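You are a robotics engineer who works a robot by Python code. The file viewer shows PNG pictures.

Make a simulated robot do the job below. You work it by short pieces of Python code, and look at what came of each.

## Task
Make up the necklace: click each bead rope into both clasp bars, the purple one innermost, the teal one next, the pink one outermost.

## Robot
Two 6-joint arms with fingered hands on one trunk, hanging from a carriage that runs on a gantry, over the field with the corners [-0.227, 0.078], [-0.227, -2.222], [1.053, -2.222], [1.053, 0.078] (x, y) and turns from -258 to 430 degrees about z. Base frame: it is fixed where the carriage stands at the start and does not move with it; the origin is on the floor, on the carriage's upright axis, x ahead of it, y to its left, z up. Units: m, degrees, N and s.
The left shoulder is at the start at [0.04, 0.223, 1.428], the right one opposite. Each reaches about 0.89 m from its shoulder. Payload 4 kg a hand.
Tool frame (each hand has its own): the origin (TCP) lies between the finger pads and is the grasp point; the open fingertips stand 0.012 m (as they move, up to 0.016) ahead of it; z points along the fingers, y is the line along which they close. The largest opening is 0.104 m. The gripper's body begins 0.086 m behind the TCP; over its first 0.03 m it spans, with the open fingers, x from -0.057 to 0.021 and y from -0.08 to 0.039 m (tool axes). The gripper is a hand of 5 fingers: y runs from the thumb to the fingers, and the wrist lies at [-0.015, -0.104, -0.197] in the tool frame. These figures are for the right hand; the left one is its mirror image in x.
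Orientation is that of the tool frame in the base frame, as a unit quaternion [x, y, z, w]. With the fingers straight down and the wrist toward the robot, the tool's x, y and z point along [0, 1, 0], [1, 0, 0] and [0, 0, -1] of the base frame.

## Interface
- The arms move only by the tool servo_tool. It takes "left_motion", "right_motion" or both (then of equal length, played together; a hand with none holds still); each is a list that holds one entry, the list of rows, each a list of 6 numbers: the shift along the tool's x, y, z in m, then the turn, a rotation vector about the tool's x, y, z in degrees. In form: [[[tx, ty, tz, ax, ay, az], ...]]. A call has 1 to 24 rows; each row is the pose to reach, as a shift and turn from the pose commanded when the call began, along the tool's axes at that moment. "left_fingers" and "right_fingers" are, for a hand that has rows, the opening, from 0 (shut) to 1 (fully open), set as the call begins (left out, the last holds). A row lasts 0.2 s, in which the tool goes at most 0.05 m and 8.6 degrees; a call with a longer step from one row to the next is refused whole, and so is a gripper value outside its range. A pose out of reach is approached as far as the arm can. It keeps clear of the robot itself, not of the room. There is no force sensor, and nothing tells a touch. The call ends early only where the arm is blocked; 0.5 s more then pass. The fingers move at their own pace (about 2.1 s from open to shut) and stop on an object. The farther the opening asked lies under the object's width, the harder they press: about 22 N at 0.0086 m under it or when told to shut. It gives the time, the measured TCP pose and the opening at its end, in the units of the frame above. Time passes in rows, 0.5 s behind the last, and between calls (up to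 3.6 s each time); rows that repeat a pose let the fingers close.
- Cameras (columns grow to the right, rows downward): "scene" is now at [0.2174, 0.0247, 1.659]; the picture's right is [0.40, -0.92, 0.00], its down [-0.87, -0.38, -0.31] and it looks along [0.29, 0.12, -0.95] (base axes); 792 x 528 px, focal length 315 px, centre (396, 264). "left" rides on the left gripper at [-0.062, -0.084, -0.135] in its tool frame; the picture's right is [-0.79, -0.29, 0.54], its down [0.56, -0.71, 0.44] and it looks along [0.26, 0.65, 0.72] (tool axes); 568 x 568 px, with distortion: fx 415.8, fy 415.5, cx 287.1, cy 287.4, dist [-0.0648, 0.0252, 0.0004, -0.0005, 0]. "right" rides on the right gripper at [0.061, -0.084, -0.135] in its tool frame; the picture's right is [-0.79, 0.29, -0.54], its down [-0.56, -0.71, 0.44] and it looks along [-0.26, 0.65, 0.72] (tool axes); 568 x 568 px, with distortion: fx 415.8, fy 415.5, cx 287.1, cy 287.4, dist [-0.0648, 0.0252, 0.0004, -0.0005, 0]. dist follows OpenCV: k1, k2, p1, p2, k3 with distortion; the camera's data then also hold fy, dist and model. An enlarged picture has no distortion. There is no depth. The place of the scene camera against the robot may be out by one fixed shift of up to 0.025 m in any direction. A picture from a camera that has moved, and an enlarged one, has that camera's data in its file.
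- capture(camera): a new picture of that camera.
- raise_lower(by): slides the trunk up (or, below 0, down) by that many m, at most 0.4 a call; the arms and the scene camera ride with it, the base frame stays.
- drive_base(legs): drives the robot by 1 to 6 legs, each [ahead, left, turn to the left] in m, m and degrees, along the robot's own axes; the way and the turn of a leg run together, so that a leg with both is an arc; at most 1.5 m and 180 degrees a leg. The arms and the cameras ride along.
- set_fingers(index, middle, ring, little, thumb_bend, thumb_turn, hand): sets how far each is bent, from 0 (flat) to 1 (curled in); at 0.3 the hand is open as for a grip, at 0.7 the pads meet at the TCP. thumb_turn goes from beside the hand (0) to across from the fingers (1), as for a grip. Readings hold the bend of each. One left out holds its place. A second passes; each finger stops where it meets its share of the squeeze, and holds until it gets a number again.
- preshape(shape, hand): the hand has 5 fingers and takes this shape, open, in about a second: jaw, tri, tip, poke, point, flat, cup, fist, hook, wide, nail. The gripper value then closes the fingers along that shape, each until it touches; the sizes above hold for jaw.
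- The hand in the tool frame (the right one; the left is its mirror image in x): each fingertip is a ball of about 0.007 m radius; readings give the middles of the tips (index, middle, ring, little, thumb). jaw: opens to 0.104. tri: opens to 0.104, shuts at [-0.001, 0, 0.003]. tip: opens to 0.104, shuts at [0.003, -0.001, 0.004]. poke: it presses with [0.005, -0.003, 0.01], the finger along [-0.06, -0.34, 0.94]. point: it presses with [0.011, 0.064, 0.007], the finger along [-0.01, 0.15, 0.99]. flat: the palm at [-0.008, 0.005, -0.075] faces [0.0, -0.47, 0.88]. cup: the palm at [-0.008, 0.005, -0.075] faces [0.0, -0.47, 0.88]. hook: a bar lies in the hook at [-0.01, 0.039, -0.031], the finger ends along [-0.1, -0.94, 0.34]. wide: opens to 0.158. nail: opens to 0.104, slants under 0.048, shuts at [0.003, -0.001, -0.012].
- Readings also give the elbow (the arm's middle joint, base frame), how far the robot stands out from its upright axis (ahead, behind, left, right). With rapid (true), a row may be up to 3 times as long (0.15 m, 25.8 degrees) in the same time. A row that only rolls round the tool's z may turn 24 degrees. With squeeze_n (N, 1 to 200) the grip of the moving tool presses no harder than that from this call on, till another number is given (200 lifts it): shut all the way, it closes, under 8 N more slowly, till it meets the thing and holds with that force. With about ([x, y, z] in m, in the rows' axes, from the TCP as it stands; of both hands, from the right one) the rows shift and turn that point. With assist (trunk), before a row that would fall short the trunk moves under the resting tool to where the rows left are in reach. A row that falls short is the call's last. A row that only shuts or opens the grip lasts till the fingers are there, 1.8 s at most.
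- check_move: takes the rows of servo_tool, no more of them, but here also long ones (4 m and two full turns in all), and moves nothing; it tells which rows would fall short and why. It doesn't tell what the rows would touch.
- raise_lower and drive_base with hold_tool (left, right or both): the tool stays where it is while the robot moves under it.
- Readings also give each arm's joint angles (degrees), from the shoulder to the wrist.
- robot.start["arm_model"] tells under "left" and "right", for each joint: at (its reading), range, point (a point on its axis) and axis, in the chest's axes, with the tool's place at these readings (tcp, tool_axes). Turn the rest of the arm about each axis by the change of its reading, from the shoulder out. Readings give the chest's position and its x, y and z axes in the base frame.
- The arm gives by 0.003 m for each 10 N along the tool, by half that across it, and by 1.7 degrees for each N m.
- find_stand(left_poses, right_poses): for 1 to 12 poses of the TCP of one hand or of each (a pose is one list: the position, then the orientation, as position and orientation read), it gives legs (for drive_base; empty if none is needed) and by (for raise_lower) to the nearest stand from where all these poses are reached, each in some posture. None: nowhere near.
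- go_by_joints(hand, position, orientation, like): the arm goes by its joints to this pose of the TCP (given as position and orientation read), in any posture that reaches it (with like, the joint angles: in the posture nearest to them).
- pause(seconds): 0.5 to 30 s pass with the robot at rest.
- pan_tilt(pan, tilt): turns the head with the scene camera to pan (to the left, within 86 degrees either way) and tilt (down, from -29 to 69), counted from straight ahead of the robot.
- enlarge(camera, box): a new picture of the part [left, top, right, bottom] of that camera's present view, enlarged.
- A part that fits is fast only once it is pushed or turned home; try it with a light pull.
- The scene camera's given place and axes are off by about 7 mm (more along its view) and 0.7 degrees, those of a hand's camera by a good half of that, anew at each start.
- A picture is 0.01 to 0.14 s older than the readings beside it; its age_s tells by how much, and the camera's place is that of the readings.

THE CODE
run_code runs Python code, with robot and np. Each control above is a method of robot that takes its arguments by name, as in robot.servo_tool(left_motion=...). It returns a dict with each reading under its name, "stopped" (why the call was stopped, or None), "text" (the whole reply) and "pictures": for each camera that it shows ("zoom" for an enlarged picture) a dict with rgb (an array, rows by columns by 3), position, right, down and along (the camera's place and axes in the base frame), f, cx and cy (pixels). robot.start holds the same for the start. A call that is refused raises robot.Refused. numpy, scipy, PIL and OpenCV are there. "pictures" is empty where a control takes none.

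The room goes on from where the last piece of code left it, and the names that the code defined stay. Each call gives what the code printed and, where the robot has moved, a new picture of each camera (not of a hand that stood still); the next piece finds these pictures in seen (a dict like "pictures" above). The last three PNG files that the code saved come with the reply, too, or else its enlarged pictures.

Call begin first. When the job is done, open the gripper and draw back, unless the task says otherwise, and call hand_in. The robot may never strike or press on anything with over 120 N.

Request:
begin()

```text
The code runs in /workdir/runs/start0.
clock: 0.0
left_position: [0.5191, 0.209, 1.1958]
left_orientation: [0.707, 0.707, 0.0, 0.001]
left_width: 0.1037
left_shape: jaw
left_bend: [0.3, 0.3, 0.3, 0.3, 0.3, 0.98]
left_fingertips: [[-0.0108, 0.0581, 0.0028], [0.0096, 0.0587, 0.0039], [0.0308, 0.0592, -0.0002], [0.0548, 0.0544, -0.018], [0.0002, -0.0584, 0.002]]
left_joint angles: [29.7, 16.2, 0.0, 118.3, -162.9, 109.9, -171.9]
left_elbow: [0.231, 0.3178, 1.1573]
right_position: [0.4818, -0.1952, 1.1643]
right_orientation: [0.706, 0.709, 0.002, -0.002]
right_width: 0.1035
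right_shape: jaw
right_bend: [0.3, 0.3, 0.3, 0.3, 0.3, 0.98]
right_fingertips: [[0.0112, 0.0578, 0.0029], [-0.0101, 0.059, 0.0039], [-0.031, 0.0594, 0.0006], [-0.0549, 0.0549, -0.0184], [-0.0002, -0.0586, 0.0025]]
right_joint angles: [21.4, 15.5, 0.0, 125.6, -163.9, 108.7, -170.4]
right_elbow: [0.1855, -0.3141, 1.1309]
trunk travel left (down, up): [-0.681, 0.119]
robot x, y, heading: [0.0015, 0.0008, 0.0]
stands out: [0.595, 0.094, 0.381, 0.377]
chest position: [-0.0002, 0.001, 1.4288]
chest axes: [[1.0, 0.0, 0.0], [0.0, 1.0, 0.0], [0.0, 0.0, 1.0]]
head pan, tilt: [23.3, 71.7]
at 0 s; pictures: scene, right, left
```

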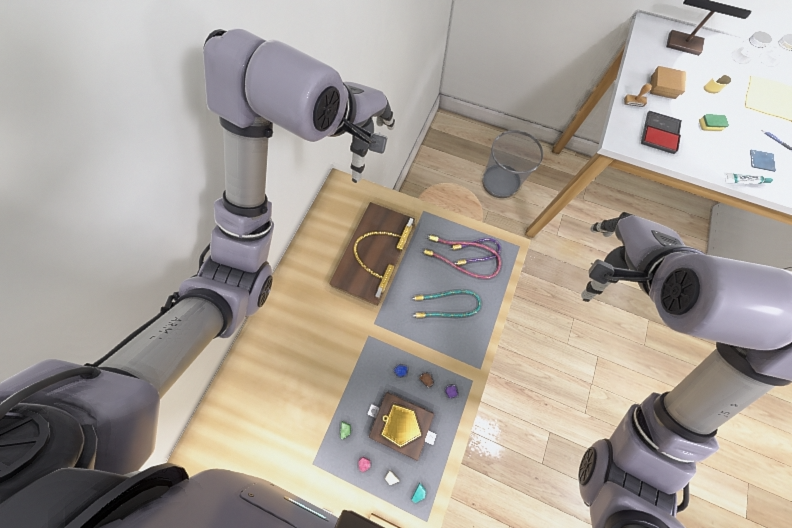

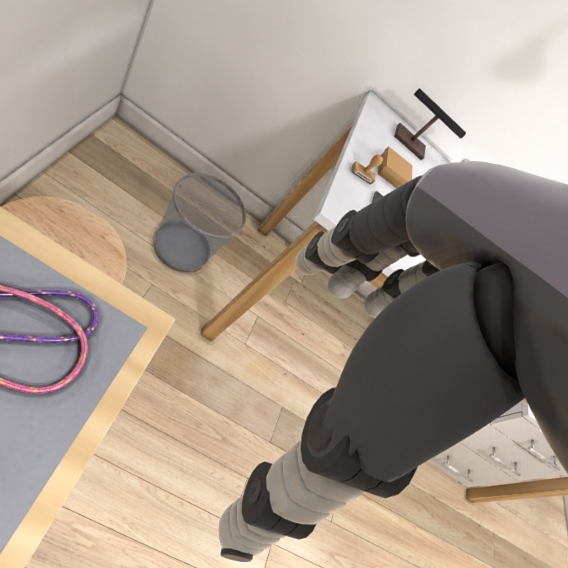

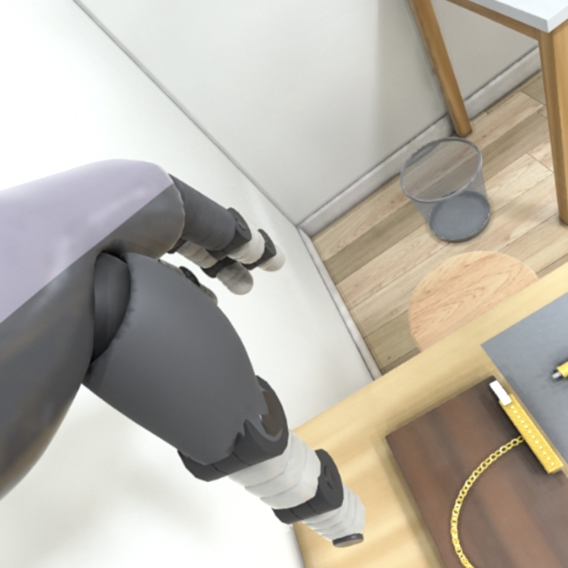

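```python
print(robot.start.keys())
print(robot.start['arm_model'])
for k,v in robot.start['pictures'].items():
    print(k,{a:b for a,b in v.items() if a!='rgb'})
r=robot.enlarge(camera='scene',box=[320,180,530,340])
print(r['text'])
r=robot.enlarge(camera='scene',box=[350,205,450,305])
r=robot.enlarge(camera='scene',box=[405,220,515,330])
```

```text
dict_keys(['stopped', 'text', 'clock', 'left_position', 'left_orientation', 'left_width', 'left_shape', 'left_bend', 'left_fingertips', 'left_joint angles', 'left_elbow', 'right_position', 'right_orientation', 'right_width', 'right_shape', 'right_bend', 'right_fingertips', 'right_joint angles', 'right_elbow', 'trunk travel left (down, up)', 'robot x, y, heading', 'stands out', 'chest position', 'chest axes', 'head pan, tilt', 'pictures', 'arm_model'])
{'left': {'at': [29.74, 16.21, 0.0, 118.28, -162.87, 109.88, -171.91], 'range': [[-66.0, 170.0], [-23.0, 147.0], [0.0, 0.0], [2.0, 144.0], [-164.0, 164.0], [-115.0, 115.0], [-172.0, 172.0]], 'point': [[0.04, 0.1524, 0.0], [0.04, 0.223, 0.0], [0.0892, 0.2518, -0.0861], [0.2302, 0.3191, -0.2719], [0.3086, 0.3134, -0.2048], [0.4148, 0.2237, -0.0353], [0.4479, 0.2237, -0.0793]], 'axis': [[0.0, -1.0, 0.0], [0.8683, 0.0, 0.4961], [0.0, 0.0, 0.0], [0.1385, -0.9602, -0.2424], [-0.5389, 0.1323, -0.8319], [0.1124, 0.9901, 0.0846], [-0.6019, 0.0001, 0.7986]], 'slides': [False, False, False, False, False, False, False], 'tcp': [0.5192, 0.2087, -0.2326], 'tool_axes': [[0.0, 1.0, -0.0001], [1.0, 0.0, 0.0001], [0.0001, -0.0001, -1.0]]}, 'right': {'at': [21.38, 15.48, 0.0, 125.57, -163.87, 108.65, -170.43], 'range': [[-66.0, 170.0], [-23.0, 147.0], [0.0, 0.0], [2.0, 144.0], [-164.0, 164.0], [-115.0, 115.0], [-172.0, 172.0]], 'point': [[0.04, -0.1523, 0.0], [0.04, -0.223, 0.0], [0.0763, -0.2505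, -0.0926], [0.1891, -0.3148, -0.2978], [0.2688, -0.3061, -0.2326], [0.3764, -0.2117, -0.0666], [0.4095, -0.2114, -0.1105]], 'axis': [[0.0, -1.0, 0.0], [-0.9312, 0.0, -0.3645], [0.0, 0.0, 0.0], [-0.0973, -0.9637, 0.2485], [0.5531, 0.1552, 0.8185], [-0.1364, 0.9861, -0.0948], [0.6018, 0.0065, -0.7986]], 'slides': [False, False, False, False, False, False, False], 'tcp': [0.4808, -0.1953, -0.2637], 'tool_axes': [[-0.0037, 1.0, 0.0053], [1.0, 0.0037, 0.0], [-0.0001, 0.0053, -1.0]]}}
scene {'position': array([0.2174, 0.0247, 1.659 ]), 'right': array([ 0.3955, -0.9185,  0.    ]), 'down': array([-0.8718, -0.3754, -0.3147]), 'along': array([ 0.289 ,  0.1245, -0.9492]), 'f': 315.4, 'cx': 396.0, 'cy': 264.0, 'age_s': 0.036}
right {'position': array([ 0.3973, -0.1335,  1.2994]), 'right': array([ 0.2918, -0.7908,  0.538 ]), 'down': array([-0.7033, -0.5586, -0.4397]), 'along': array([ 0.6482, -0.2501, -0.7192]), 'f': 415.8, 'cx': 287.1, 'cy': 287.4, 'fy': 415.5, 'dist': array([-0.0648,  0.0252,  0.0004, -0.0005,  0.    ]), 'model': 'radial', 'age_s': 0.046}
left {'position': array([0.4366, 0.1482, 1.3321]), 'right': array([-0.2879, -0.7887, -0.5432]), 'down': array([-0.707 ,  0.5576, -0.4351]), 'along': array([ 0.6461,  0.2588, -0.7181]), 'f': 415.8, 'cx': 287.1, 'cy': 287.4, 'fy': 415.5, 'dist': array([-0.0648,  0.0252,  0.0004, -0.0005,  0.    ]), 'model': 'radial', 'age_s': 0.039}
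3.30 times; it has an f, cx and cy of its own
at 0 s; pictures: 002_zoom.png, 003_zoom.png, 004_zoom.png
```

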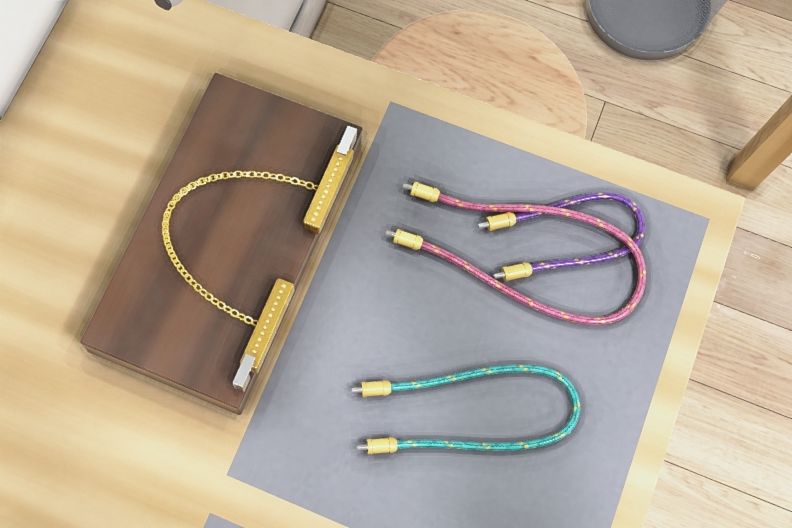

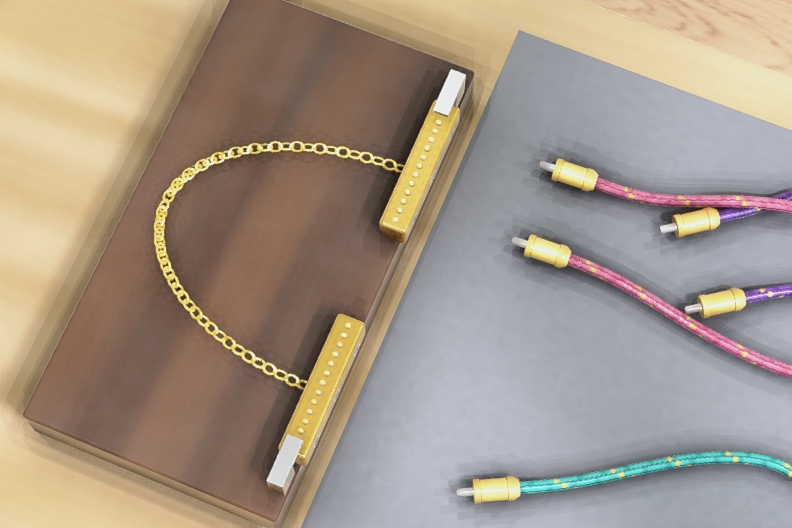

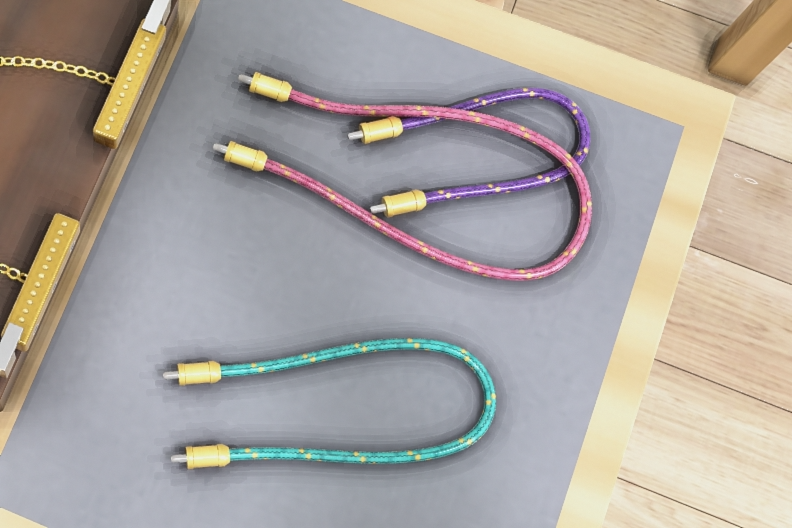

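```python
import cv2, numpy as np
from scipy.spatial.transform import Rotation as R
from PIL import Image
np.set_printoptions(precision=4,suppress=True,linewidth=160)
def ray(p,u,v):
    if p.get('dist') is not None:
        K=np.array([[p['f'],0,p['cx']],[0,p.get('fy',p['f']),p['cy']],[0,0,1]])
        x,y=cv2.undistortPoints(np.array([[[u,v]]],float),K,np.array(p['dist']))[0,0]
    else:
        x=(u-p['cx'])/p['f'];y=(v-p['cy'])/p['f']
    d=x*np.array(p['right'])+y*np.array(p['down'])+np.array(p['along'])
    return np.array(p['position']),d/np.linalg.norm(d)
def onz(p,u,v,z):
    o,d=ray(p,u,v);return o+d*(z-o[2])/d[2]
def tri(*obs):
    A=np.zeros((3,3));b=np.zeros(3);rs=[]
    for p,u,v in obs:
        o,d=ray(p,u,v);M=np.eye(3)-np.outer(d,d);A+=M;b+=M@o;rs.append((o,M))
    x=np.linalg.solve(A,b)
    return x,[round(float(np.linalg.norm(M@(x-o))),4) for o,M in rs]
def proj(p,X):
    X=np.array(X,float)-p['position']
    c=np.array([X@p['right'],X@p['down'],X@p['along']])
    if p.get('dist') is not None:
        K=np.array([[p['f'],0,p['cx']],[0,p.get('fy',p['f']),p['cy']],[0,0,1]])
        return cv2.projectPoints(c[None],np.zeros(3),np.zeros(3),K,np.array(p['dist']))[0][0,0]
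    return np.array([p['cx']+p['f']*c[0]/c[2],p['cy']+p['f']*c[1]/c[2]])
P0=robot.start['pictures']
z1=robot.enlarge(camera='scene',box=[320,180,530,340])['pictures']['zoom']
print({a:b for a,b in z1.items() if a!='rgb'})
print(tri((z1,391,102),(P0['left'],481,345)))
print(tri((z1,709,219),(P0['right'],147,327)))
print(tri((z1,745,198),(P0['right'],174,320)))
print(tri((z1,216,73),(P0['left'],386,436)))
print(tri((z1,349,128),(P0['left'],494,382)))
```

```text
{'position': array([0.2174, 0.0247, 1.659 ]), 'right': array([ 0.3955, -0.9185,  0.    ]), 'down': array([-0.8718, -0.3754, -0.3147]), 'along': array([ 0.289 ,  0.1245, -0.9492]), 'f': 1040.9, 'cx': 300.3, 'cy': 277.2, 'age_s': 0.036}
(array([0.6341, 0.1264, 0.8509]), [0.0081, 0.0081])
(array([ 0.6032, -0.1474,  0.9132]), [0.0079, 0.0079])
(array([ 0.631 , -0.1679,  0.9091]), [0.0099, 0.0099])
(array([0.5601, 0.2475, 0.9471]), [0.0042, 0.0042])
(array([0.5687, 0.1397, 0.9157]), [0.0056, 0.0056])
at 0 s; pictures: 005_zoom.png
```

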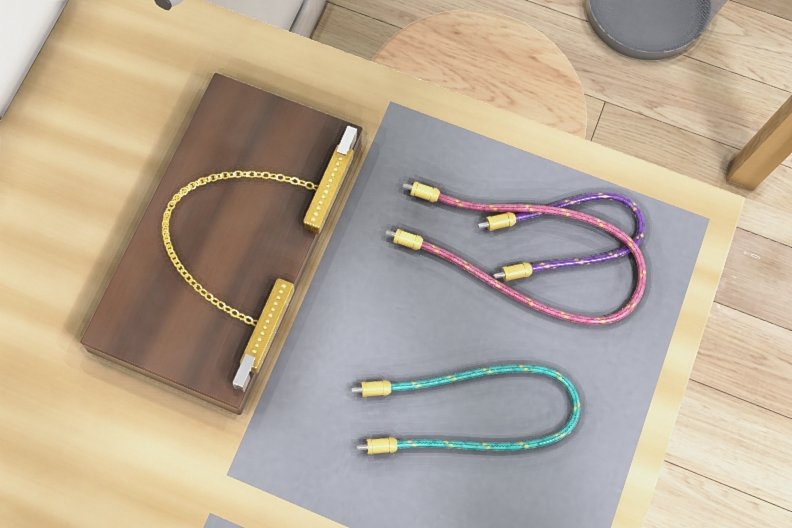

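```python
for n,(u,v) in dict(matFL=(391,102),matFR=(709,219),matNL=(228,474),tableFR=(745,198),b1=(216,73),b2=(362,127),b3=(243,405),b4=(81,340),bar1o=(346,152),bar1i=(313,228),bar2i=(285,282),bar2o=(252,367),pk1=(424,191),pk2=(407,239),pu1=(500,221),pu2=(516,271),te1=(376,388),te2=(381,445),tel=(577,405),pkl=(642,270)).items():
    print(n,onz(z1,u,v,0.89))
S=P0['scene']
for n,(u,v) in dict(tFL=(334,169),tNL=(170,460),tNR=(450,526),m2a=(369,336),m2b=(472,374),m2c=(314,463)).items():
    print(n,onz(S,u,v,0.89))
```

```text
matFL [0.6208 0.1171 0.89  ]
matFR [ 0.6244 -0.1529  0.89  ]
matNL [0.2911 0.1141 0.89  ]
tableFR [ 0.6532 -0.1742  0.89  ]
b1 [0.5883 0.2609 0.89  ]
b2 [0.5903 0.1304 0.89  ]
b3 [0.3421 0.1251 0.89  ]
b4 [0.339  0.2593 0.89  ]
bar1o [0.5644 0.1338 0.89  ]
bar1i [0.4931 0.1326 0.89  ]
bar2i [0.4432 0.1349 0.89  ]
bar2o [0.3713 0.1308 0.89  ]
pk1 [0.5574 0.0634 0.89  ]
pk2 [0.5139 0.0609 0.89  ]
pu1 [ 0.5572 -0.0012  0.89  ]
pu2 [ 0.5227 -0.0269  0.89  ]
te1 [0.3934 0.0386 0.89  ]
te2 [0.3552 0.0191 0.89  ]
tel [ 0.4409 -0.1043  0.89  ]
pkl [ 0.5624 -0.1169  0.89  ]
tFL [0.6439 0.401  0.89  ]
tNL [-0.1428  0.3937  0.89  ]
tNR [-0.016  -0.1942  0.89  ]
m2a [0.2597 0.1131 0.89  ]
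m2b [ 0.2757 -0.1407  0.89  ]
m2c [-0.0264  0.1094  0.89  ]
at 0 s; pictures: none, as the robot has not moved
```

```python
from scipy.optimize import least_squares
AM=robot.start['arm_model']
last=dict(robot.start)
def fk(hand,q,chest=None,axes=None,pts=False):
    m=AM[hand]
    Rm=np.eye(3);t=np.zeros(3);P=[]
    for i in range(7):
        a=np.array(m['axis'][i]);p=np.array(m['point'][i])
        P.append(Rm@p+t)
        if np.linalg.norm(a)<0.5: continue
        Ri=R.from_rotvec(a/np.linalg.norm(a)*np.radians(q[i]-m['at'][i])).as_matrix()
        t=t+Rm@(p-Ri@p);Rm=Rm@Ri
    pos=Rm@np.array(m['tcp'])+t;Rt=Rm@np.array(m['tool_axes']).T
    chest=np.array(last['chest position']) if chest is None else np.array(chest)
    C=np.array(last['chest axes']).T if axes is None else axes
    if pts: return [chest+C@p for p in P]
    return chest+C@pos,C@Rt
def ik(hand,pos,Rt,q0,chest=None,axes=None):
    idx=[0,1,3,4,5,6];rg=np.array(AM[hand]['range'])[idx]
    def f(x):
        q=np.zeros(7);q[idx]=x
        p,r=fk(hand,q,chest,axes)
        return np.r_[(p-pos)*5,R.from_matrix(r@Rt.T).as_rotvec()]
    x0=np.clip(np.array(q0,float)[idx],rg[:,0]+.01,rg[:,1]-.01)
    s=least_squares(f,x0,bounds=(rg[:,0],rg[:,1]),x_scale=30)
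    q=np.zeros(7);q[idx]=s.x
    return q.round(1),round(float(np.linalg.norm(s.fun)),4)
R0=np.array([[0,1,0],[1,0,0],[0,0,-1.]]).T
def Rz(a): return R.from_euler('z',a,degrees=True).as_matrix()
def Rx(a): return R.from_euler('x',a,degrees=True).as_matrix()
def Ry(a): return R.from_euler('y',a,degrees=True).as_matrix()
print(fk('right',last['right_joint angles']))
for pos,yaw in [((0.45,-0.05,1.02),80),((0.45,0.0,0.9),0),((0.55,0.1,0.92),0),((0.38,0.1,0.92),0),((0.38,0.03,0.9),-22),((0.55,-0.02,0.9),-35)]:
    for q0 in ([20,15,0,100,-160,70,-170],[20,15,0,100,16,-70,10],[20,15,0,100,160,70,170]):
        print(pos,yaw,ik('right',np.array(pos),Rz(yaw)@R0,q0))
```

```text
(array([ 0.4806, -0.1945,  1.1653]), array([[-0.0028,  1.    , -0.    ],
       [ 1.    ,  0.0028,  0.0048],
       [ 0.0048,  0.0001, -1.    ]]))
(0.45, -0.05, 1.02) 80 (array([   7.4,   16. ,    0. ,  122.8, -132.6,   95.9, -172. ]), 1.2646)
(0.45, -0.05, 1.02) 80 (array([  14.7,  -23. ,    0. ,  104.9,   14.7, -110.3,  -69.5]), 0.0057)
(0.45, -0.05, 1.02) 80 (array([ 13.4, -23. ,   0. , 104.3, 164. , 109. ,  99. ]), 0.5013)
(0.45, 0.0, 0.9) 0 (array([  -2.2,   -5.4,    0. ,   93.9, -164. ,   59.6, -172. ]), 0.5096)
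(0.45, 0.0, 0.9) 0 (array([  1.2, -23. ,   0. ,  89.4,  -2. , -58.3,  -9. ]), 0.4353)
(0.45, 0.0, 0.9) 0 (array([ -6.7, -23. ,   0. ,  98.5, 163.5,  54.1, 172. ]), 0.0678)
(0.55, 0.1, 0.92) 0 (array([  22.9,  -13.4,    0. ,   58. , -164. ,   50.9, -172. ]), 0.6088)
(0.55, 0.1, 0.92) 0 (array([ 32. , -23. ,   0. ,  46.3,  -1.1, -50.3,   3.5]), 0.5735)
(0.55, 0.1, 0.92) 0 (array([ 16.3, -23. ,   0. ,  71.2, 164. ,  50.8, 172. ]), 0.2903)
(0.38, 0.1, 0.92) 0 (array([  -8.2,  -15.4,    0. ,   96.2, -164. ,   62.7, -172. ]), 0.7297)
(0.38, 0.1, 0.92) 0 (array([ -7.1, -23. ,   0. ,  95.2,  21.1, -59.7, -22.3]), 0.8186)
(0.38, 0.1, 0.92) 0 (array([ -3.3, -23. ,   0. ,  92.4, 164. ,  62.7, 172. ]), 0.5755)
(0.38, 0.03, 0.9) -22 (array([ -18.9,  -11.4,    0. ,  101.2, -164. ,   45. , -172. ]), 0.6092)
(0.38, 0.03, 0.9) -22 (array([ -8.2, -23. ,   0. ,  96.3,  -0.6, -58.8,   7.2]), 0.7324)
(0.38, 0.03, 0.9) -22 (array([-16.4, -23. ,   0. , 105.3, 164. ,  52.7, 172. ]), 0.4918)
(0.55, -0.02, 0.9) -35 (array([  12.1,   -3. ,    0. ,   73.3, -164. ,   49.4, -161.6]), 0.6434)
(0.55, -0.02, 0.9) -35 (array([ 26. , -23. ,   0. ,  48.2, -41.7, -56.4,  57.4]), 0.3655)
(0.55, -0.02, 0.9) -35 (array([  0.7, -23. ,   0. ,  97.1, 156.4,  54.5, 172. ]), 0.7349)
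at 0 s; pictures: none, as the robot has not moved
```

```python
import time,datetime
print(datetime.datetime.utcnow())
def upd(r):
    for k,v in r.items():
        if k not in('pictures',): last[k]=v
    if r.get('stopped'): print('STOPPED:',r['stopped'])
    return r
r=upd(robot.drive_base(legs=[[0.2,-0.5,0],[0,0,90],[0,-0.265,0]]))
print(r['text'])
r=upd(robot.pan_tilt(pan=0,tilt=60))
print(r['text'])
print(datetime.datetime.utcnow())
```

```text
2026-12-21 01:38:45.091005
clock: 8.6
left_position: [0.2587, 0.0177, 1.1951]
left_orientation: [0.008, 1.0, 0.0, 0.0]
left_width: 0.1037
left_shape: jaw
left_bend: [0.3, 0.3, 0.3, 0.3, 0.3, 0.98]
left_fingertips: [[-0.0108, 0.0581, 0.0028], [0.0096, 0.0587, 0.0039], [0.0308, 0.0592, -0.0002], [0.0548, 0.0544, -0.018], [0.0002, -0.0584, 0.002]]
left_joint angles: [29.7, 16.2, 0.0, 118.3, -162.9, 109.9, -171.9]
left_elbow: [0.1449, -0.271, 1.1554]
right_position: [0.6627, -0.0279, 1.1642]
right_orientation: [0.006, 1.0, 0.0, -0.003]
right_width: 0.1037
right_shape: jaw
right_bend: [0.3, 0.3, 0.3, 0.3, 0.3, 0.98]
right_fingertips: [[0.0112, 0.0578, 0.0029], [-0.0101, 0.059, 0.0039], [-0.031, 0.0594, 0.0006], [-0.0549, 0.0549, -0.0184], [-0.0002, -0.0586, 0.0025]]
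right_joint angles: [21.4, 15.5, 0.0, 125.6, -163.9, 108.7, -170.4]
right_elbow: [0.7763, -0.3241, 1.1305]
trunk travel left (down, up): [-0.681, 0.119]
robot x, y, heading: [0.464, -0.5045, 89.3]
stands out: [0.595, 0.094, 0.381, 0.377]
chest position: [0.4606, -0.506, 1.4276]
chest axes: [[0.0152, 0.9999, 0.0], [-0.9999, 0.0152, -0.0001], [-0.0001, 0.0, 1.0]]
head pan, tilt: [23.3, 71.7]
clock: 9.9
left_position: [0.2591, 0.0177, 1.1951]
left_orientation: [0.008, 1.0, 0.0, 0.0]
left_width: 0.1037
left_shape: jaw
left_bend: [0.3, 0.3, 0.3, 0.3, 0.3, 0.98]
left_fingertips: [[-0.0108, 0.0581, 0.0028], [0.0096, 0.0587, 0.0039], [0.0308, 0.0592, -0.0002], [0.0548, 0.0544, -0.018], [0.0002, -0.0584, 0.002]]
left_joint angles: [29.7, 16.2, 0.0, 118.3, -162.9, 109.9, -171.9]
left_elbow: [0.1472, -0.2695, 1.1555]
right_position: [0.6632, -0.0279, 1.1642]
right_orientation: [0.006, 1.0, 0.0, -0.003]
right_width: 0.1037
right_shape: jaw
right_bend: [0.3, 0.3, 0.3, 0.3, 0.3, 0.98]
right_fingertips: [[0.0112, 0.0578, 0.0029], [-0.0101, 0.059, 0.0039], [-0.031, 0.0594, 0.0006], [-0.0549, 0.0549, -0.0184], [-0.0002, -0.0586, 0.0025]]
right_joint angles: [21.4, 15.5, 0.0, 125.6, -163.9, 108.7, -170.4]
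right_elbow: [0.7807, -0.3193, 1.1294]
trunk travel left (down, up): [-0.681, 0.119]
robot x, y, heading: [0.459, -0.5052, 89.1]
stands out: [0.595, 0.094, 0.381, 0.377]
chest position: [0.4611, -0.506, 1.4276]
chest axes: [[0.0152, 0.9999, 0.0], [-0.9999, 0.0152, 0.0], [0.0, 0.0, 1.0]]
head pan, tilt: [0.0, 59.9]
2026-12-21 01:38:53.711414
at 10 s; pictures: scene, right, left
```

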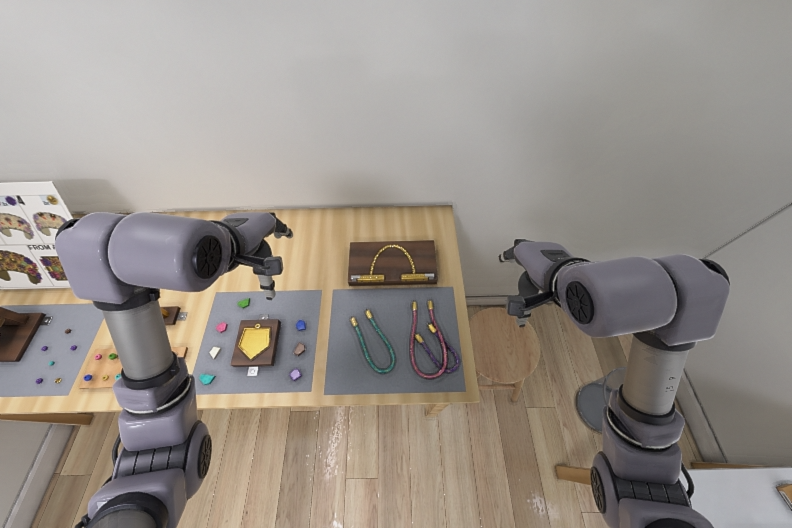

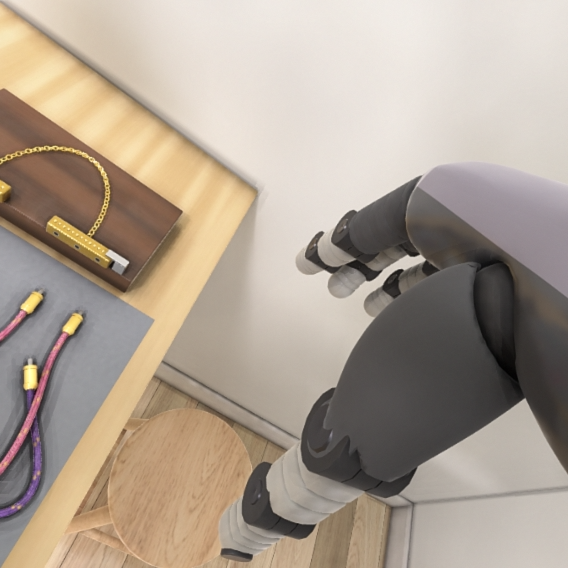

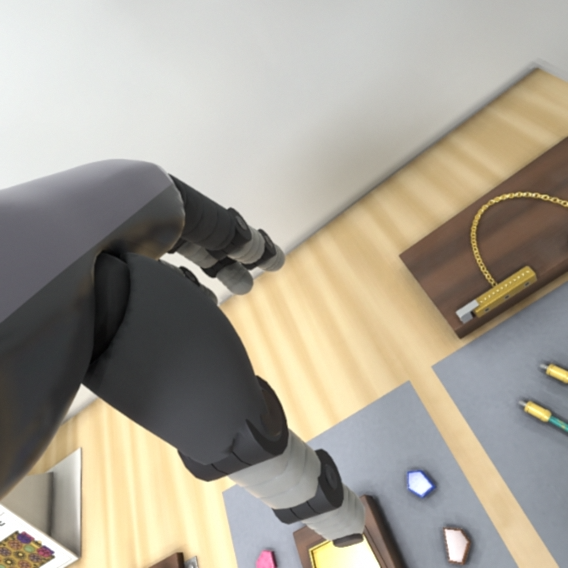

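```python
A={k:v for k,v in seen.items()}
zr=robot.enlarge(camera='right',box=[35,195,145,305])['pictures']['zoom']
zl=robot.enlarge(camera='left',box=[440,240,550,350])['pictures']['zoom']
zs=robot.enlarge(camera='scene',box=[325,230,475,390])['pictures']['zoom']
print({a:b for a,b in zr.items() if a!='rgb'})
print({a:b for a,b in zs.items() if a!='rgb'},zs['rgb'].shape)
```

```text
{'position': array([ 0.6021, -0.1098,  1.2998]), 'right': array([0.7962, 0.2792, 0.5368]), 'down': array([ 0.5466, -0.7122, -0.4403]), 'along': array([ 0.2595,  0.644 , -0.7197]), 'f': 2055.3, 'cx': 1275.1, 'cy': 473.8, 'age_s': 0.034}
{'position': array([ 0.4649, -0.2619,  1.674 ]), 'right': array([ 0.9999, -0.015 ,  0.    ]), 'down': array([-0.013 , -0.8651, -0.5014]), 'along': array([ 0.0075,  0.5013, -0.8652]), 'f': 1040.9, 'cx': 382.8, 'cy': 112.2, 'age_s': 0.024} (528, 792, 3)
at 10 s; pictures: 009_zoom.png, 010_zoom.png, 011_zoom.png
```

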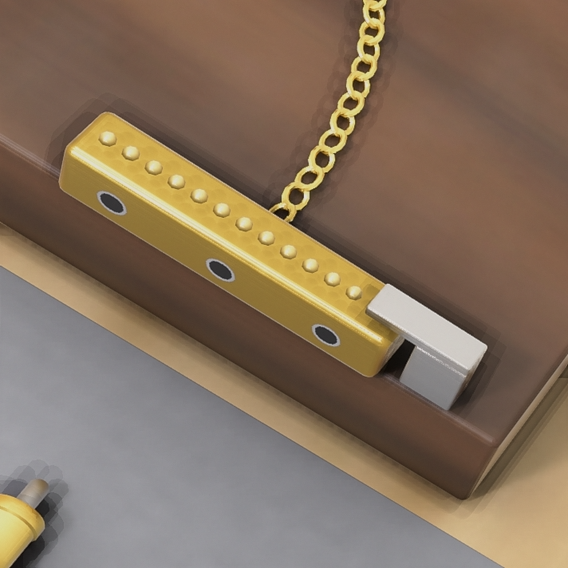

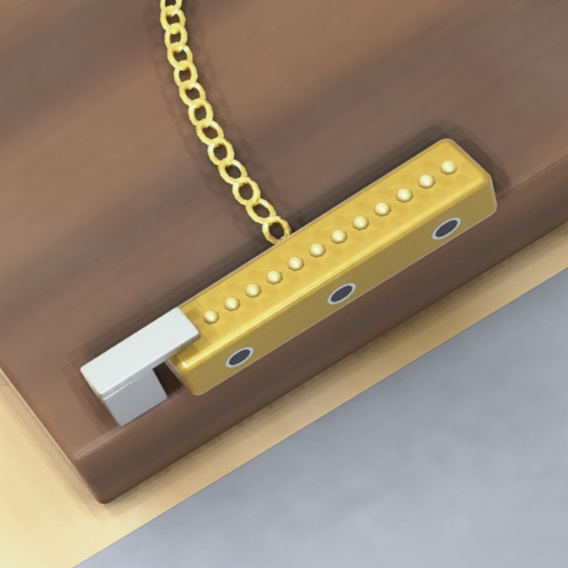

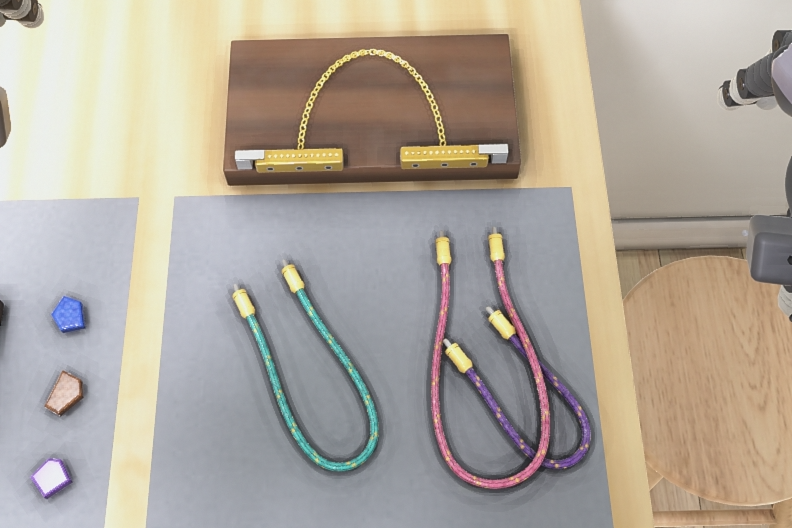

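```python
print(tri((zs,474,163),(zr,325,335)))
print(tri((zs,415,165),(zr,112,203)))
print(tri((zs,270,168),(zl,239,357)))
print(tri((zs,328,167),(zl,446,229)))
def hold(hand,n=1,f=None,**kw):
    a={hand+'_motion':[[[0,0,0,0,0,0]]*n]}
    if f is not None: a[hand+'_fingers']=f
    return upd(robot.servo_tool(**a,**kw))
def show(hand):
    print(hand,last[hand+'_shape'],'w',last[hand+'_width'],'bend',last[hand+'_bend'],'tips',last[hand+'_fingertips'])
for sh in ['tri','nail','tip']:
    upd(robot.preshape(shape=sh,hand='right'));show('right')
    for f in (0.3,0.14):
        r=hold('right',1,f);show('right')
    Image.fromarray(r['pictures']['right']['rgb']).save(f'sh_{sh}.png') if r['pictures'] else Image.fromarray(robot.capture(camera='right')['pictures']['right']['rgb']).save(f'sh_{sh}.png')
```

```text
(array([0.5439, 0.1225, 0.9195]), [0.0036, 0.0036])
(array([0.4966, 0.1265, 0.9114]), [0.0027, 0.0027])
(array([0.3709, 0.1581, 0.8499]), [0.0016, 0.0016])
(array([0.4224, 0.1572, 0.8522]), [0.0015, 0.0015])
right tri w 0.104 bend [0.3, 0.3, 0.93, 0.92, 0.3, 0.98] tips [[0.0112, 0.0578, 0.0029], [-0.0101, 0.059, 0.0039], [-0.0259, -0.0076, -0.0527], [-0.0419, -0.0113, -0.0564], [-0.0002, -0.0586, 0.0025]]
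right tri w 0.0294 bend [0.58, 0.58, 0.95, 0.96, 0.59, 1.0] tips [[0.008, 0.0217, 0.0045], [-0.0093, 0.0231, 0.0043], [-0.0259, -0.0071, -0.0549], [-0.0414, -0.0101, -0.062], [-0.0005, -0.0233, 0.0031]]
right tri w 0.0149 bend [0.69, 0.69, 0.97, 0.97, 0.63, 1.0] tips [[0.0059, 0.0111, 0.0027], [-0.0103, 0.0097, 0.0017], [-0.0258, -0.0074, -0.058], [-0.0427, -0.0106, -0.0631], [0.0014, -0.0089, 0.0013]]
right nail w 0.102 bend [0.32, 0.91, 0.95, 0.96, 0.33, 0.98] tips [[0.0111, 0.0536, 0.0053], [-0.0095, -0.0031, -0.0445], [-0.0265, -0.0073, -0.0542], [-0.0415, -0.0086, -0.0622], [0.0, -0.0587, 0.0016]]
right nail w 0.0304 bend [0.7, 0.93, 0.95, 0.96, 0.5, 1.0] tips [[0.0074, 0.021, -0.0118], [-0.0105, -0.0048, -0.0468], [-0.0265, -0.0073, -0.0542], [-0.0418, -0.0102, -0.0617], [0.0008, -0.0235, -0.0132]]
right nail w 0.0151 bend [0.73, 0.93, 0.95, 0.96, 0.5, 1.0] tips [[0.0076, 0.0141, -0.012], [-0.0105, -0.0048, -0.0468], [-0.0265, -0.0073, -0.0542], [-0.0418, -0.0102, -0.0617], [-0.0003, -0.0149, -0.0134]]
right tip w 0.0949 bend [0.32, 0.93, 0.95, 0.96, 0.33, 0.98] tips [[0.0107, 0.056, 0.0045], [-0.0105, -0.0048, -0.0468], [-0.0259, -0.0062, -0.0565], [-0.0418, -0.0102, -0.0617], [-0.0004, -0.0573, 0.0028]]
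right tip w 0.0337 bend [0.59, 0.93, 0.95, 0.96, 0.58, 1.0] tips [[0.007, 0.0219, 0.0032], [-0.0105, -0.0048, -0.0468], [-0.0259, -0.0062, -0.0565], [-0.0418, -0.0102, -0.0617], [-0.0009, -0.025, 0.0027]]
right tip w 0.0153 bend [0.69, 0.93, 0.95, 0.96, 0.63, 1.0] tips [[0.0062, 0.0088, 0.0034], [-0.0105, -0.0048, -0.0468], [-0.0259, -0.0062, -0.0565], [-0.0418, -0.0102, -0.0617], [-0.0003, -0.0123, 0.0017]]
at 22 s; pictures: scene, right, sh_tri.png, sh_nail.png, sh_tip.png
```

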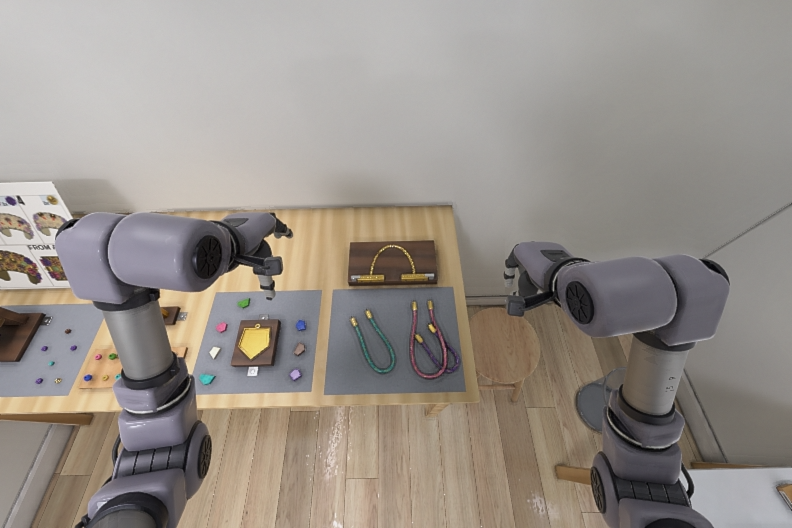

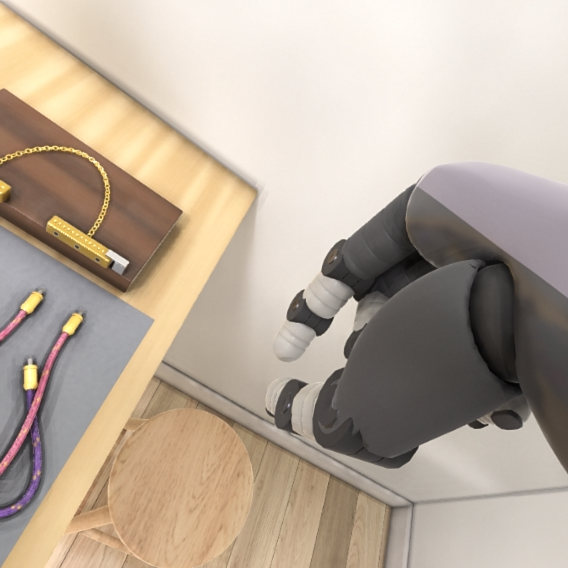

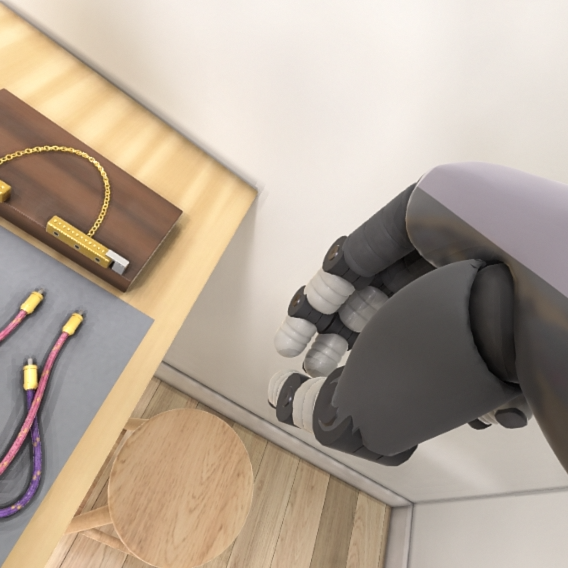

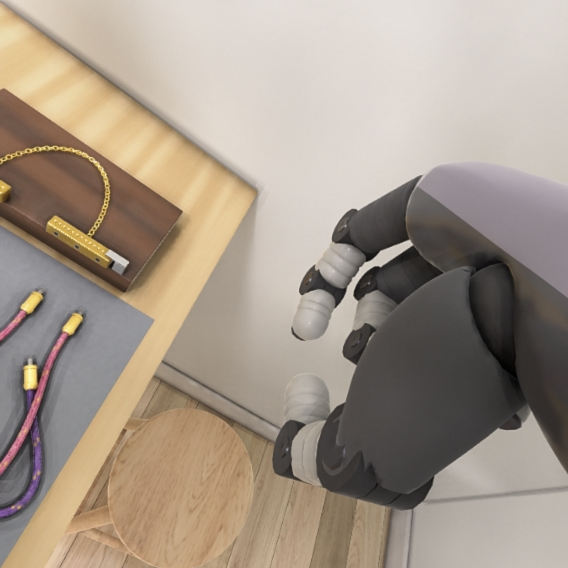

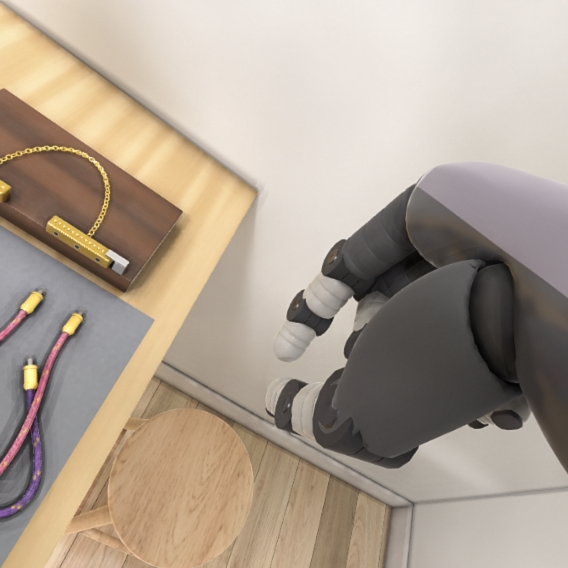

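```python
hold('right',1,1.0)
def margin(hand,q):
    rg=np.array(AM[hand]['range']);idx=[0,1,3,4,5,6]
    return float(np.min(np.minimum(q-rg[:,0],rg[:,1]-q)[idx]))
targets=[((0.55,0.11,0.92),0),((0.38,0.11,0.92),0),((0.36,0.02,0.9),20),((0.55,-0.02,0.9),35),((0.55,0.06,0.9),0),((0.45,0.0,1.0),0)]
res=[]
for h in (20,35,50,65):
    C=Rz(h)
    for fwd in (0.30,0.38,0.46):
        for lat in (-0.3,-0.22,-0.14):
            for zc in (1.36,1.43,):
                wc=np.array([0.46-0.104,0.05,0])
                ch=wc-C@np.array([fwd,lat,0]);ch[2]=zc
                if ch[1]>0.07: continue
                ms=[];q=[20,15,0,100,16,-70,10];qs=[]
                for p,y in targets:
                    q,e=ik('right',np.array(p),Rz(y)@R0,q,ch,C)
                    ms.append(margin('right',q) if e<0.003 else -1);qs.append(q)
                res.append((min(ms),h,fwd,lat,ch.round(3),qs[0],qs[1]))
res.sort(key=lambda a:-a[0])
for a in res[:14]: print(a)
```

```text
(14.5, 65, 0.46, -0.3, array([-0.11, -0.24,  1.43]), array([ 30.5,   9. ,   0. ,  51.5, -26.8, -65.8,  69.2]), array([ 14.8,  -8.5,   0. ,  75.5, -42.9, -76.9,  71.1]))
(13.7, 50, 0.46, -0.3, array([-0.169, -0.11 ,  1.43 ]), array([ 32.8,   6.3,   0. ,  48.9, -25.2, -58.1,  56.7]), array([ 10.8,  -9.3,   0. ,  81.7, -39.1, -70.1,  56.1]))
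(13.5, 35, 0.46, -0.3, array([-0.193,  0.032,  1.43 ]), array([ 33.7,   3.4,   0. ,  48.9, -21.2, -52.8,  42.3]), array([  7. ,  -9.5,   0. ,  87.9, -32.1, -65.1,  39.5]))
(12.4, 65, 0.38, -0.3, array([-0.076, -0.168,  1.43 ]), array([ 14.3,  11.2,   0. ,  75.8, -22.8, -74. ,  67. ]), array([  1.5, -10.6,   0. ,  92.1, -44.4, -78. ,  67.2]))
(12.0, 50, 0.46, -0.3, array([-0.169, -0.11 ,  1.36 ]), array([ 32.3,   6.9,   0. ,  63.2, -21.9, -70.7,  50.3]), array([ 12.9, -11. ,   0. ,  92.3, -38.8, -80.3,  48.2]))
(11.799999999999997, 65, 0.46, -0.3, array([-0.11, -0.24,  1.36]), array([ 30.2,  10. ,   0. ,  65.3, -23.9, -77.8,  62.7]), array([ 16.7,  -9.8,   0. ,  86.2, -43. , -86.4,  62.9]))
(11.7, 35, 0.46, -0.3, array([-0.193,  0.032,  1.36 ]), array([ 33.2,   3.7,   0. ,  63.4, -18.1, -65.9,  36.7]), array([  9.3, -11.3,   0. ,  98.4, -31.6, -76.2,  32.6]))
(11.2, 50, 0.38, -0.3, array([-0.118, -0.048,  1.43 ]), array([ 16.4,   7.8,   0. ,  74.4, -21.5, -67.1,  53.7]), array([ -2.4, -11.8,   0. ,  97.1, -40.4, -70.5,  52.4]))
(9.7, 65, 0.3, -0.3, array([-0.043, -0.095,  1.43 ]), array([ -0.1,  14.1,   0. ,  93. , -20. , -78. ,  68.6]), array([-11.7, -13.3,   0. , 105.2, -46.1, -75.9,  64.8]))
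(8.7, 50, 0.38, -0.3, array([-0.118, -0.048,  1.36 ]), array([ 17.7,   8.9,   0. ,  85.8, -19. , -78.8,  48.7]), array([  0.3, -14.3,   0. , 107.7, -40.8, -80.6,  43.6]))
(8.3, 50, 0.3, -0.3, array([-0.067,  0.013,  1.43 ]), array([  2.3,   9.9,   0. ,  92.2, -19.4, -71.3,  54.2]), array([-15.6, -14.7,   0. , 109.3, -41.7, -67.6,  50. ]))
(8.099999999999994, 65, 0.38, -0.3, array([-0.076, -0.168,  1.36 ]), array([ 15.5,  12.8,   0. ,  87.1, -20.3, -85.5,  61.9]), array([  4.1, -12.7,   0. , 102.5, -45.4, -87.3,  58.2]))
(5.0, 65, 0.46, -0.22, array([-0.038, -0.274,  1.43 ]), array([ 28.6,   0.8,   0. ,  55.7, -34.5, -70.3,  72.6]), array([ 15.2, -18. ,   0. ,  71.6, -53.1, -76.6,  75.7]))
(4.199999999999999, 50, 0.3, -0.3, array([-0.067,  0.013,  1.36 ]), array([  4.1,  11.7,   0. , 103.2, -16.6, -83.5,  50. ]), array([-12.8, -18.8,   0. , 120.4, -42.6, -77.2,  39.5]))
at 27 s; pictures: scene, right
```

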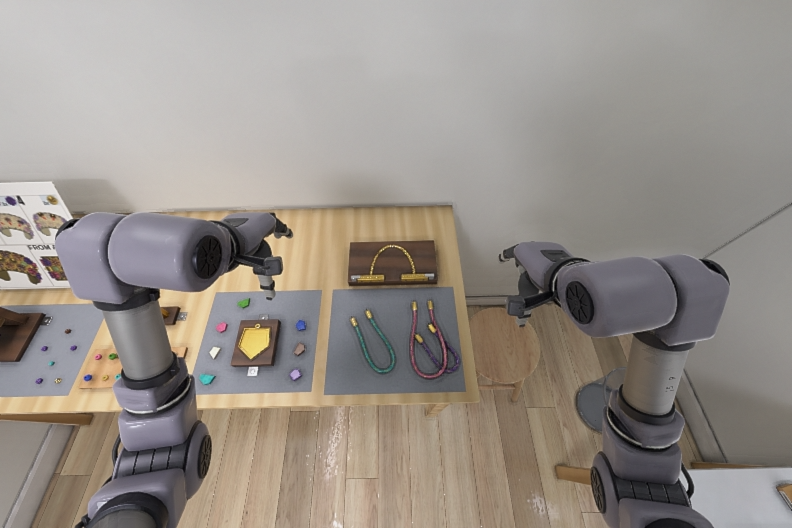

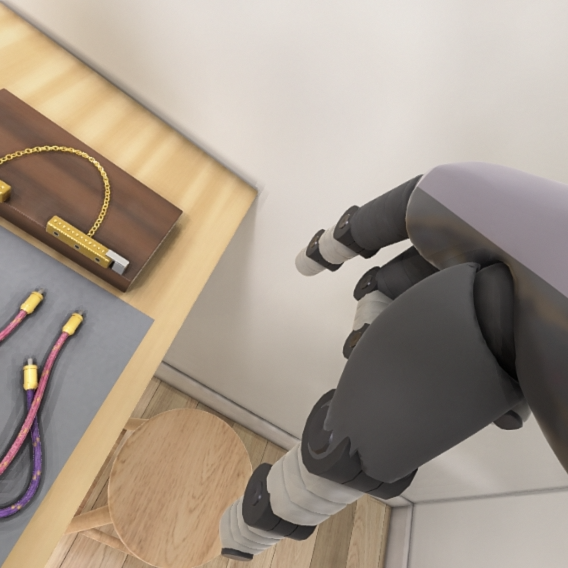

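```python
def TR(yaw=0,roll=0,pitch=0):
    # roll>0: about pin axis (+Y), hand leans toward +x ; pitch about X
    return Rz(yaw)@Ry(roll)@Rx(pitch)@R0
targets=[((0.55,0.11,0.92),0,35),((0.5,0.11,0.92),0,0),((0.38,0.11,0.92),0,-35),((0.43,0.11,0.92),0,0),((0.36,0.02,0.9),20,0),((0.55,-0.02,0.9),35,0),((0.55,0.06,0.9),0,0),((0.32,-0.08,0.9),70,0),((0.45,0.03,1.0),70,0)]
for h,ch in [(90,(0.05,-0.38,1.43)),(90,(0.0,-0.38,1.43)),(75,(-0.05,-0.28,1.43)),(60,(-0.12,-0.2,1.43)),(75,(-0.05,-0.28,1.38))]:
    print(h,ch);q=[20,15,0,100,16,-70,60]
    for p,y,ro in targets:
        q,e=ik('right',np.array(p),TR(y,ro),q,np.array(ch),Rz(h))
        print('   ',p,y,ro,q,e,round(margin('right',q),1))
```

```text
90 (0.05, -0.38, 1.43)
    (0.55, 0.11, 0.92) 0 35 [ 23.7  28.6   0.   63.6  24.  -89.8  77.7] 0.0 25.2
    (0.5, 0.11, 0.92) 0 0 [ 17.1   8.9   0.   71.8 -28.5 -87.7  88.3] 0.0 27.3
    (0.38, 0.11, 0.92) 0 -35 [ 19.7 -10.8   0.   45.3 -81.4 -89.9 115.6] 0.0 12.2
    (0.43, 0.11, 0.92) 0 0 [ 16.4   0.3   0.   73.9 -36.7 -90.1  89.8] 0.0 23.3
    (0.36, 0.02, 0.9) 20 0 [ -4.7  -9.5   0.   95.2 -44.6 -77.9  72.9] 0.0 13.5
    (0.55, -0.02, 0.9) 35 0 [-17.8  28.3   0.  100.9  -7.8 -65.8  70.3] 0.0 43.1
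    (0.55, 0.06, 0.9) 0 0 [  8.8  16.1   0.   77.2 -21.2 -85.   89.3] 0.0 30.0
    (0.32, -0.08, 0.9) 70 0 [-30.5  -9.4   0.  119.4 -19.6 -53.2  19.3] 0.0 13.6
    (0.45, 0.03, 1.0) 70 0 [-13.7  27.6   0.  121.2   6.9 -73.3  34.8] 0.0 22.8
90 (0.0, -0.38, 1.43)
    (0.55, 0.11, 0.92) 0 35 [ 29.8  31.7   0.   50.9  25.3 -84.7  70.7] 0.0 30.3
    (0.5, 0.11, 0.92) 0 0 [ 18.2  14.6   0.   68.5 -23.1 -84.7  87.3] 0.0 30.3
    (0.38, 0.11, 0.92) 0 -35 [ 18.8  -6.    0.   47.9 -77.9 -86.8 113.3] 0.0 17.0
    (0.43, 0.11, 0.92) 0 0 [ 16.8   6.5   0.   72.7 -30.8 -88.6  88.7] 0.0 26.4
    (0.36, 0.02, 0.9) 20 0 [ -4.8  -1.2   0.   96.  -36.3 -79.1  72.9] 0.0 21.8
    (0.55, -0.02, 0.9) 35 0 [-18.5  36.    0.   96.3  -1.1 -60.9  72.4] 0.0 47.5
    (0.55, 0.06, 0.9) 0 0 [ 10.1  21.8   0.   72.6 -15.7 -81.2  88.6] 0.0 33.8
    (0.32, -0.08, 0.9) 70 0 [-31.5   4.    0.  119.4 -12.7 -54.   27.5] 0.0 24.6
    (0.45, 0.03, 1.0) 70 0 [-17.8  41.6   0.  117.8  15.1 -65.   42.8] 0.0 26.2
75 (-0.05, -0.28, 1.43)
    (0.55, 0.11, 0.92) 0 35 [ 35.5  23.2   0.   47.9  17.  -84.9  59.8] 0.0 30.1
    (0.5, 0.11, 0.92) 0 0 [ 17.4   7.3   0.   72.  -28.8 -79.3  76.4] 0.0 30.3
    (0.38, 0.11, 0.92) 0 -35 [  9.1 -12.    0.   59.4 -88.4 -76.  107.7] 0.0 11.0
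    (0.43, 0.11, 0.92) 0 0 [ 13.7  -1.    0.   77.8 -37.  -82.4  77.2] 0.0 22.0
    (0.36, 0.02, 0.9) 20 0 [ -9.1  -6.4   0.  100.5 -37.3 -70.4  59. ] 0.0 16.6
    (0.55, -0.02, 0.9) 35 0 [-12.2  31.    0.   95.    1.4 -56.7  53.3] 0.0 49.0
    (0.55, 0.06, 0.9) 0 0 [ 12.   15.2   0.   73.4 -21.1 -75.2  76.8] 0.0 38.2
    (0.32, -0.08, 0.9) 70 0 [-34.4   7.5   0.  122.5  -0.8 -51.4  11.5] 0.0 21.5
    (0.45, 0.03, 1.0) 70 0 [-12.3  34.5   0.  118.6  20.8 -66.9  22.5] 0.0 25.4
60 (-0.12, -0.2, 1.43)
    (0.55, 0.11, 0.92) 0 35 [ 57.2  14.8   0.   12.2   6.6 -66.8  45.6] 0.0555 10.2
    (0.5, 0.11, 0.92) 0 0 [ 23.7   2.7   0.   63.7 -30.9 -69.6  65.7] 0.0 25.7
    (0.38, 0.11, 0.92) 0 -35 [  6.4 -13.2   0.   62.2 -94.  -62.4 104.4] 0.0 9.8
    (0.43, 0.11, 0.92) 0 0 [ 16.8  -4.6   0.   73.6 -37.8 -73.6  66.1] 0.0 18.4
    (0.36, 0.02, 0.9) 20 0 [ -6.2  -5.2   0.   99.  -30.1 -64.7  44.3] 0.0 17.8
    (0.55, -0.02, 0.9) 35 0 [  2.8  25.7   0.   83.8   9.2 -53.5  28.1] 0.0 48.7
    (0.55, 0.06, 0.9) 0 0 [ 21.7  10.2   0.   61.6 -23.6 -64.6  64.6] 0.0 33.2
    (0.32, -0.08, 0.9) 70 0 [-29.1  18.6   0.  119.8  16.8 -52.4  -1.1] 0.0 24.2
    (0.45, 0.03, 1.0) 70 0 [  0.5  28.3   0.  109.9  30.  -70.9  -0.3] 0.0 34.1
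75 (-0.05, -0.28, 1.38)
    (0.55, 0.11, 0.92) 0 35 [ 33.8  25.3   0.   59.4  19.1 -94.6  62.2] 0.0 20.4
    (0.5, 0.11, 0.92) 0 0 [ 18.1   8.    0.   80.4 -27.6 -87.2  71.8] 0.0 27.8
    (0.38, 0.11, 0.92) 0 -35 [  7.5 -13.7   0.   70.6 -87.9 -76.8  97.9] 0.0 9.3
    (0.43, 0.11, 0.92) 0 0 [ 14.7  -1.2   0.   85.8 -36.7 -89.6  71.8] 0.0 21.8
    (0.36, 0.02, 0.9) 20 0 [ -7.9  -7.6   0.  109.  -36.9 -78.   52.8] 0.0 15.4
    (0.55, -0.02, 0.9) 35 0 [-14.5  37.2   0.  104.1   5.7 -63.8  56.5] 0.0 39.9
    (0.55, 0.06, 0.9) 0 0 [ 11.9  16.9   0.   82.6 -18.7 -83.7  73.3] 0.0 31.3
    (0.32, -0.08, 0.9) 70 0 [-35.3   9.6   0.  131.8  -0.1 -59.9  13.1] 0.0 12.2
    (0.45, 0.03, 1.0) 70 0 [-12.2  42.4   0.  125.1  25.2 -71.4  29.3] 0.0 18.9
at 27 s; pictures: none, as the robot has not moved
```

```python
def pose(hand):
    return np.array(last[hand+'_position']),R.from_quat(last[hand+'_orientation']).as_matrix()
def gbj(hand,pos,Rt,like):
    return upd(robot.go_by_joints(hand=hand,position=[float(a) for a in pos],orientation=[float(a) for a in R.from_matrix(Rt).as_quat()],like=[float(a) for a in like]))
pr=np.array([0.68,0.0,1.12]);q,e=ik('right',pr,TR(90),[20,15,0,120,16,-100,10]);print(q,e)
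r=gbj('right',pr,TR(90),q);print(r['text'])
pl=np.array([0.25,0.02,1.14]);q,e=ik('left',pl,TR(90),[20,15,0,120,16,-100,10]);print(q,e)
r=gbj('left',pl,TR(90),q);print(r['text'])
```

```text
[ 18.7 -14.7   0.  118.  -13.6 -98.9  -7.5] 0.0
Traceback (most recent call last):
  File "code10", line 7, in <module>
    r=gbj('right',pr,TR(90),q);print(r['text'])
  File "code10", line 5, in gbj
    return upd(robot.go_by_joints(hand=hand,position=[float(a) for a in pos],orientation=[float(a) for a in R.from_matrix(Rt).as_quat()],like=[float(a) for a in like]))
               ~~~~~~~~~~~~~~~~~~^^^^^^^^^^^^^^^^^^^^^^^^^^^^^^^^^^^^^^^^^^^^^^^^^^^^^^^^^^^^^^^^^^^^^^^^^^^^^^^^^^^^^^^^^^^^^^^^^^^^^^^^^^^^^^^^^^^^^^^^^^^^^^^^^^^^^^
Refused: it found no way there; nothing moved
at 27 s; pictures: scene
```

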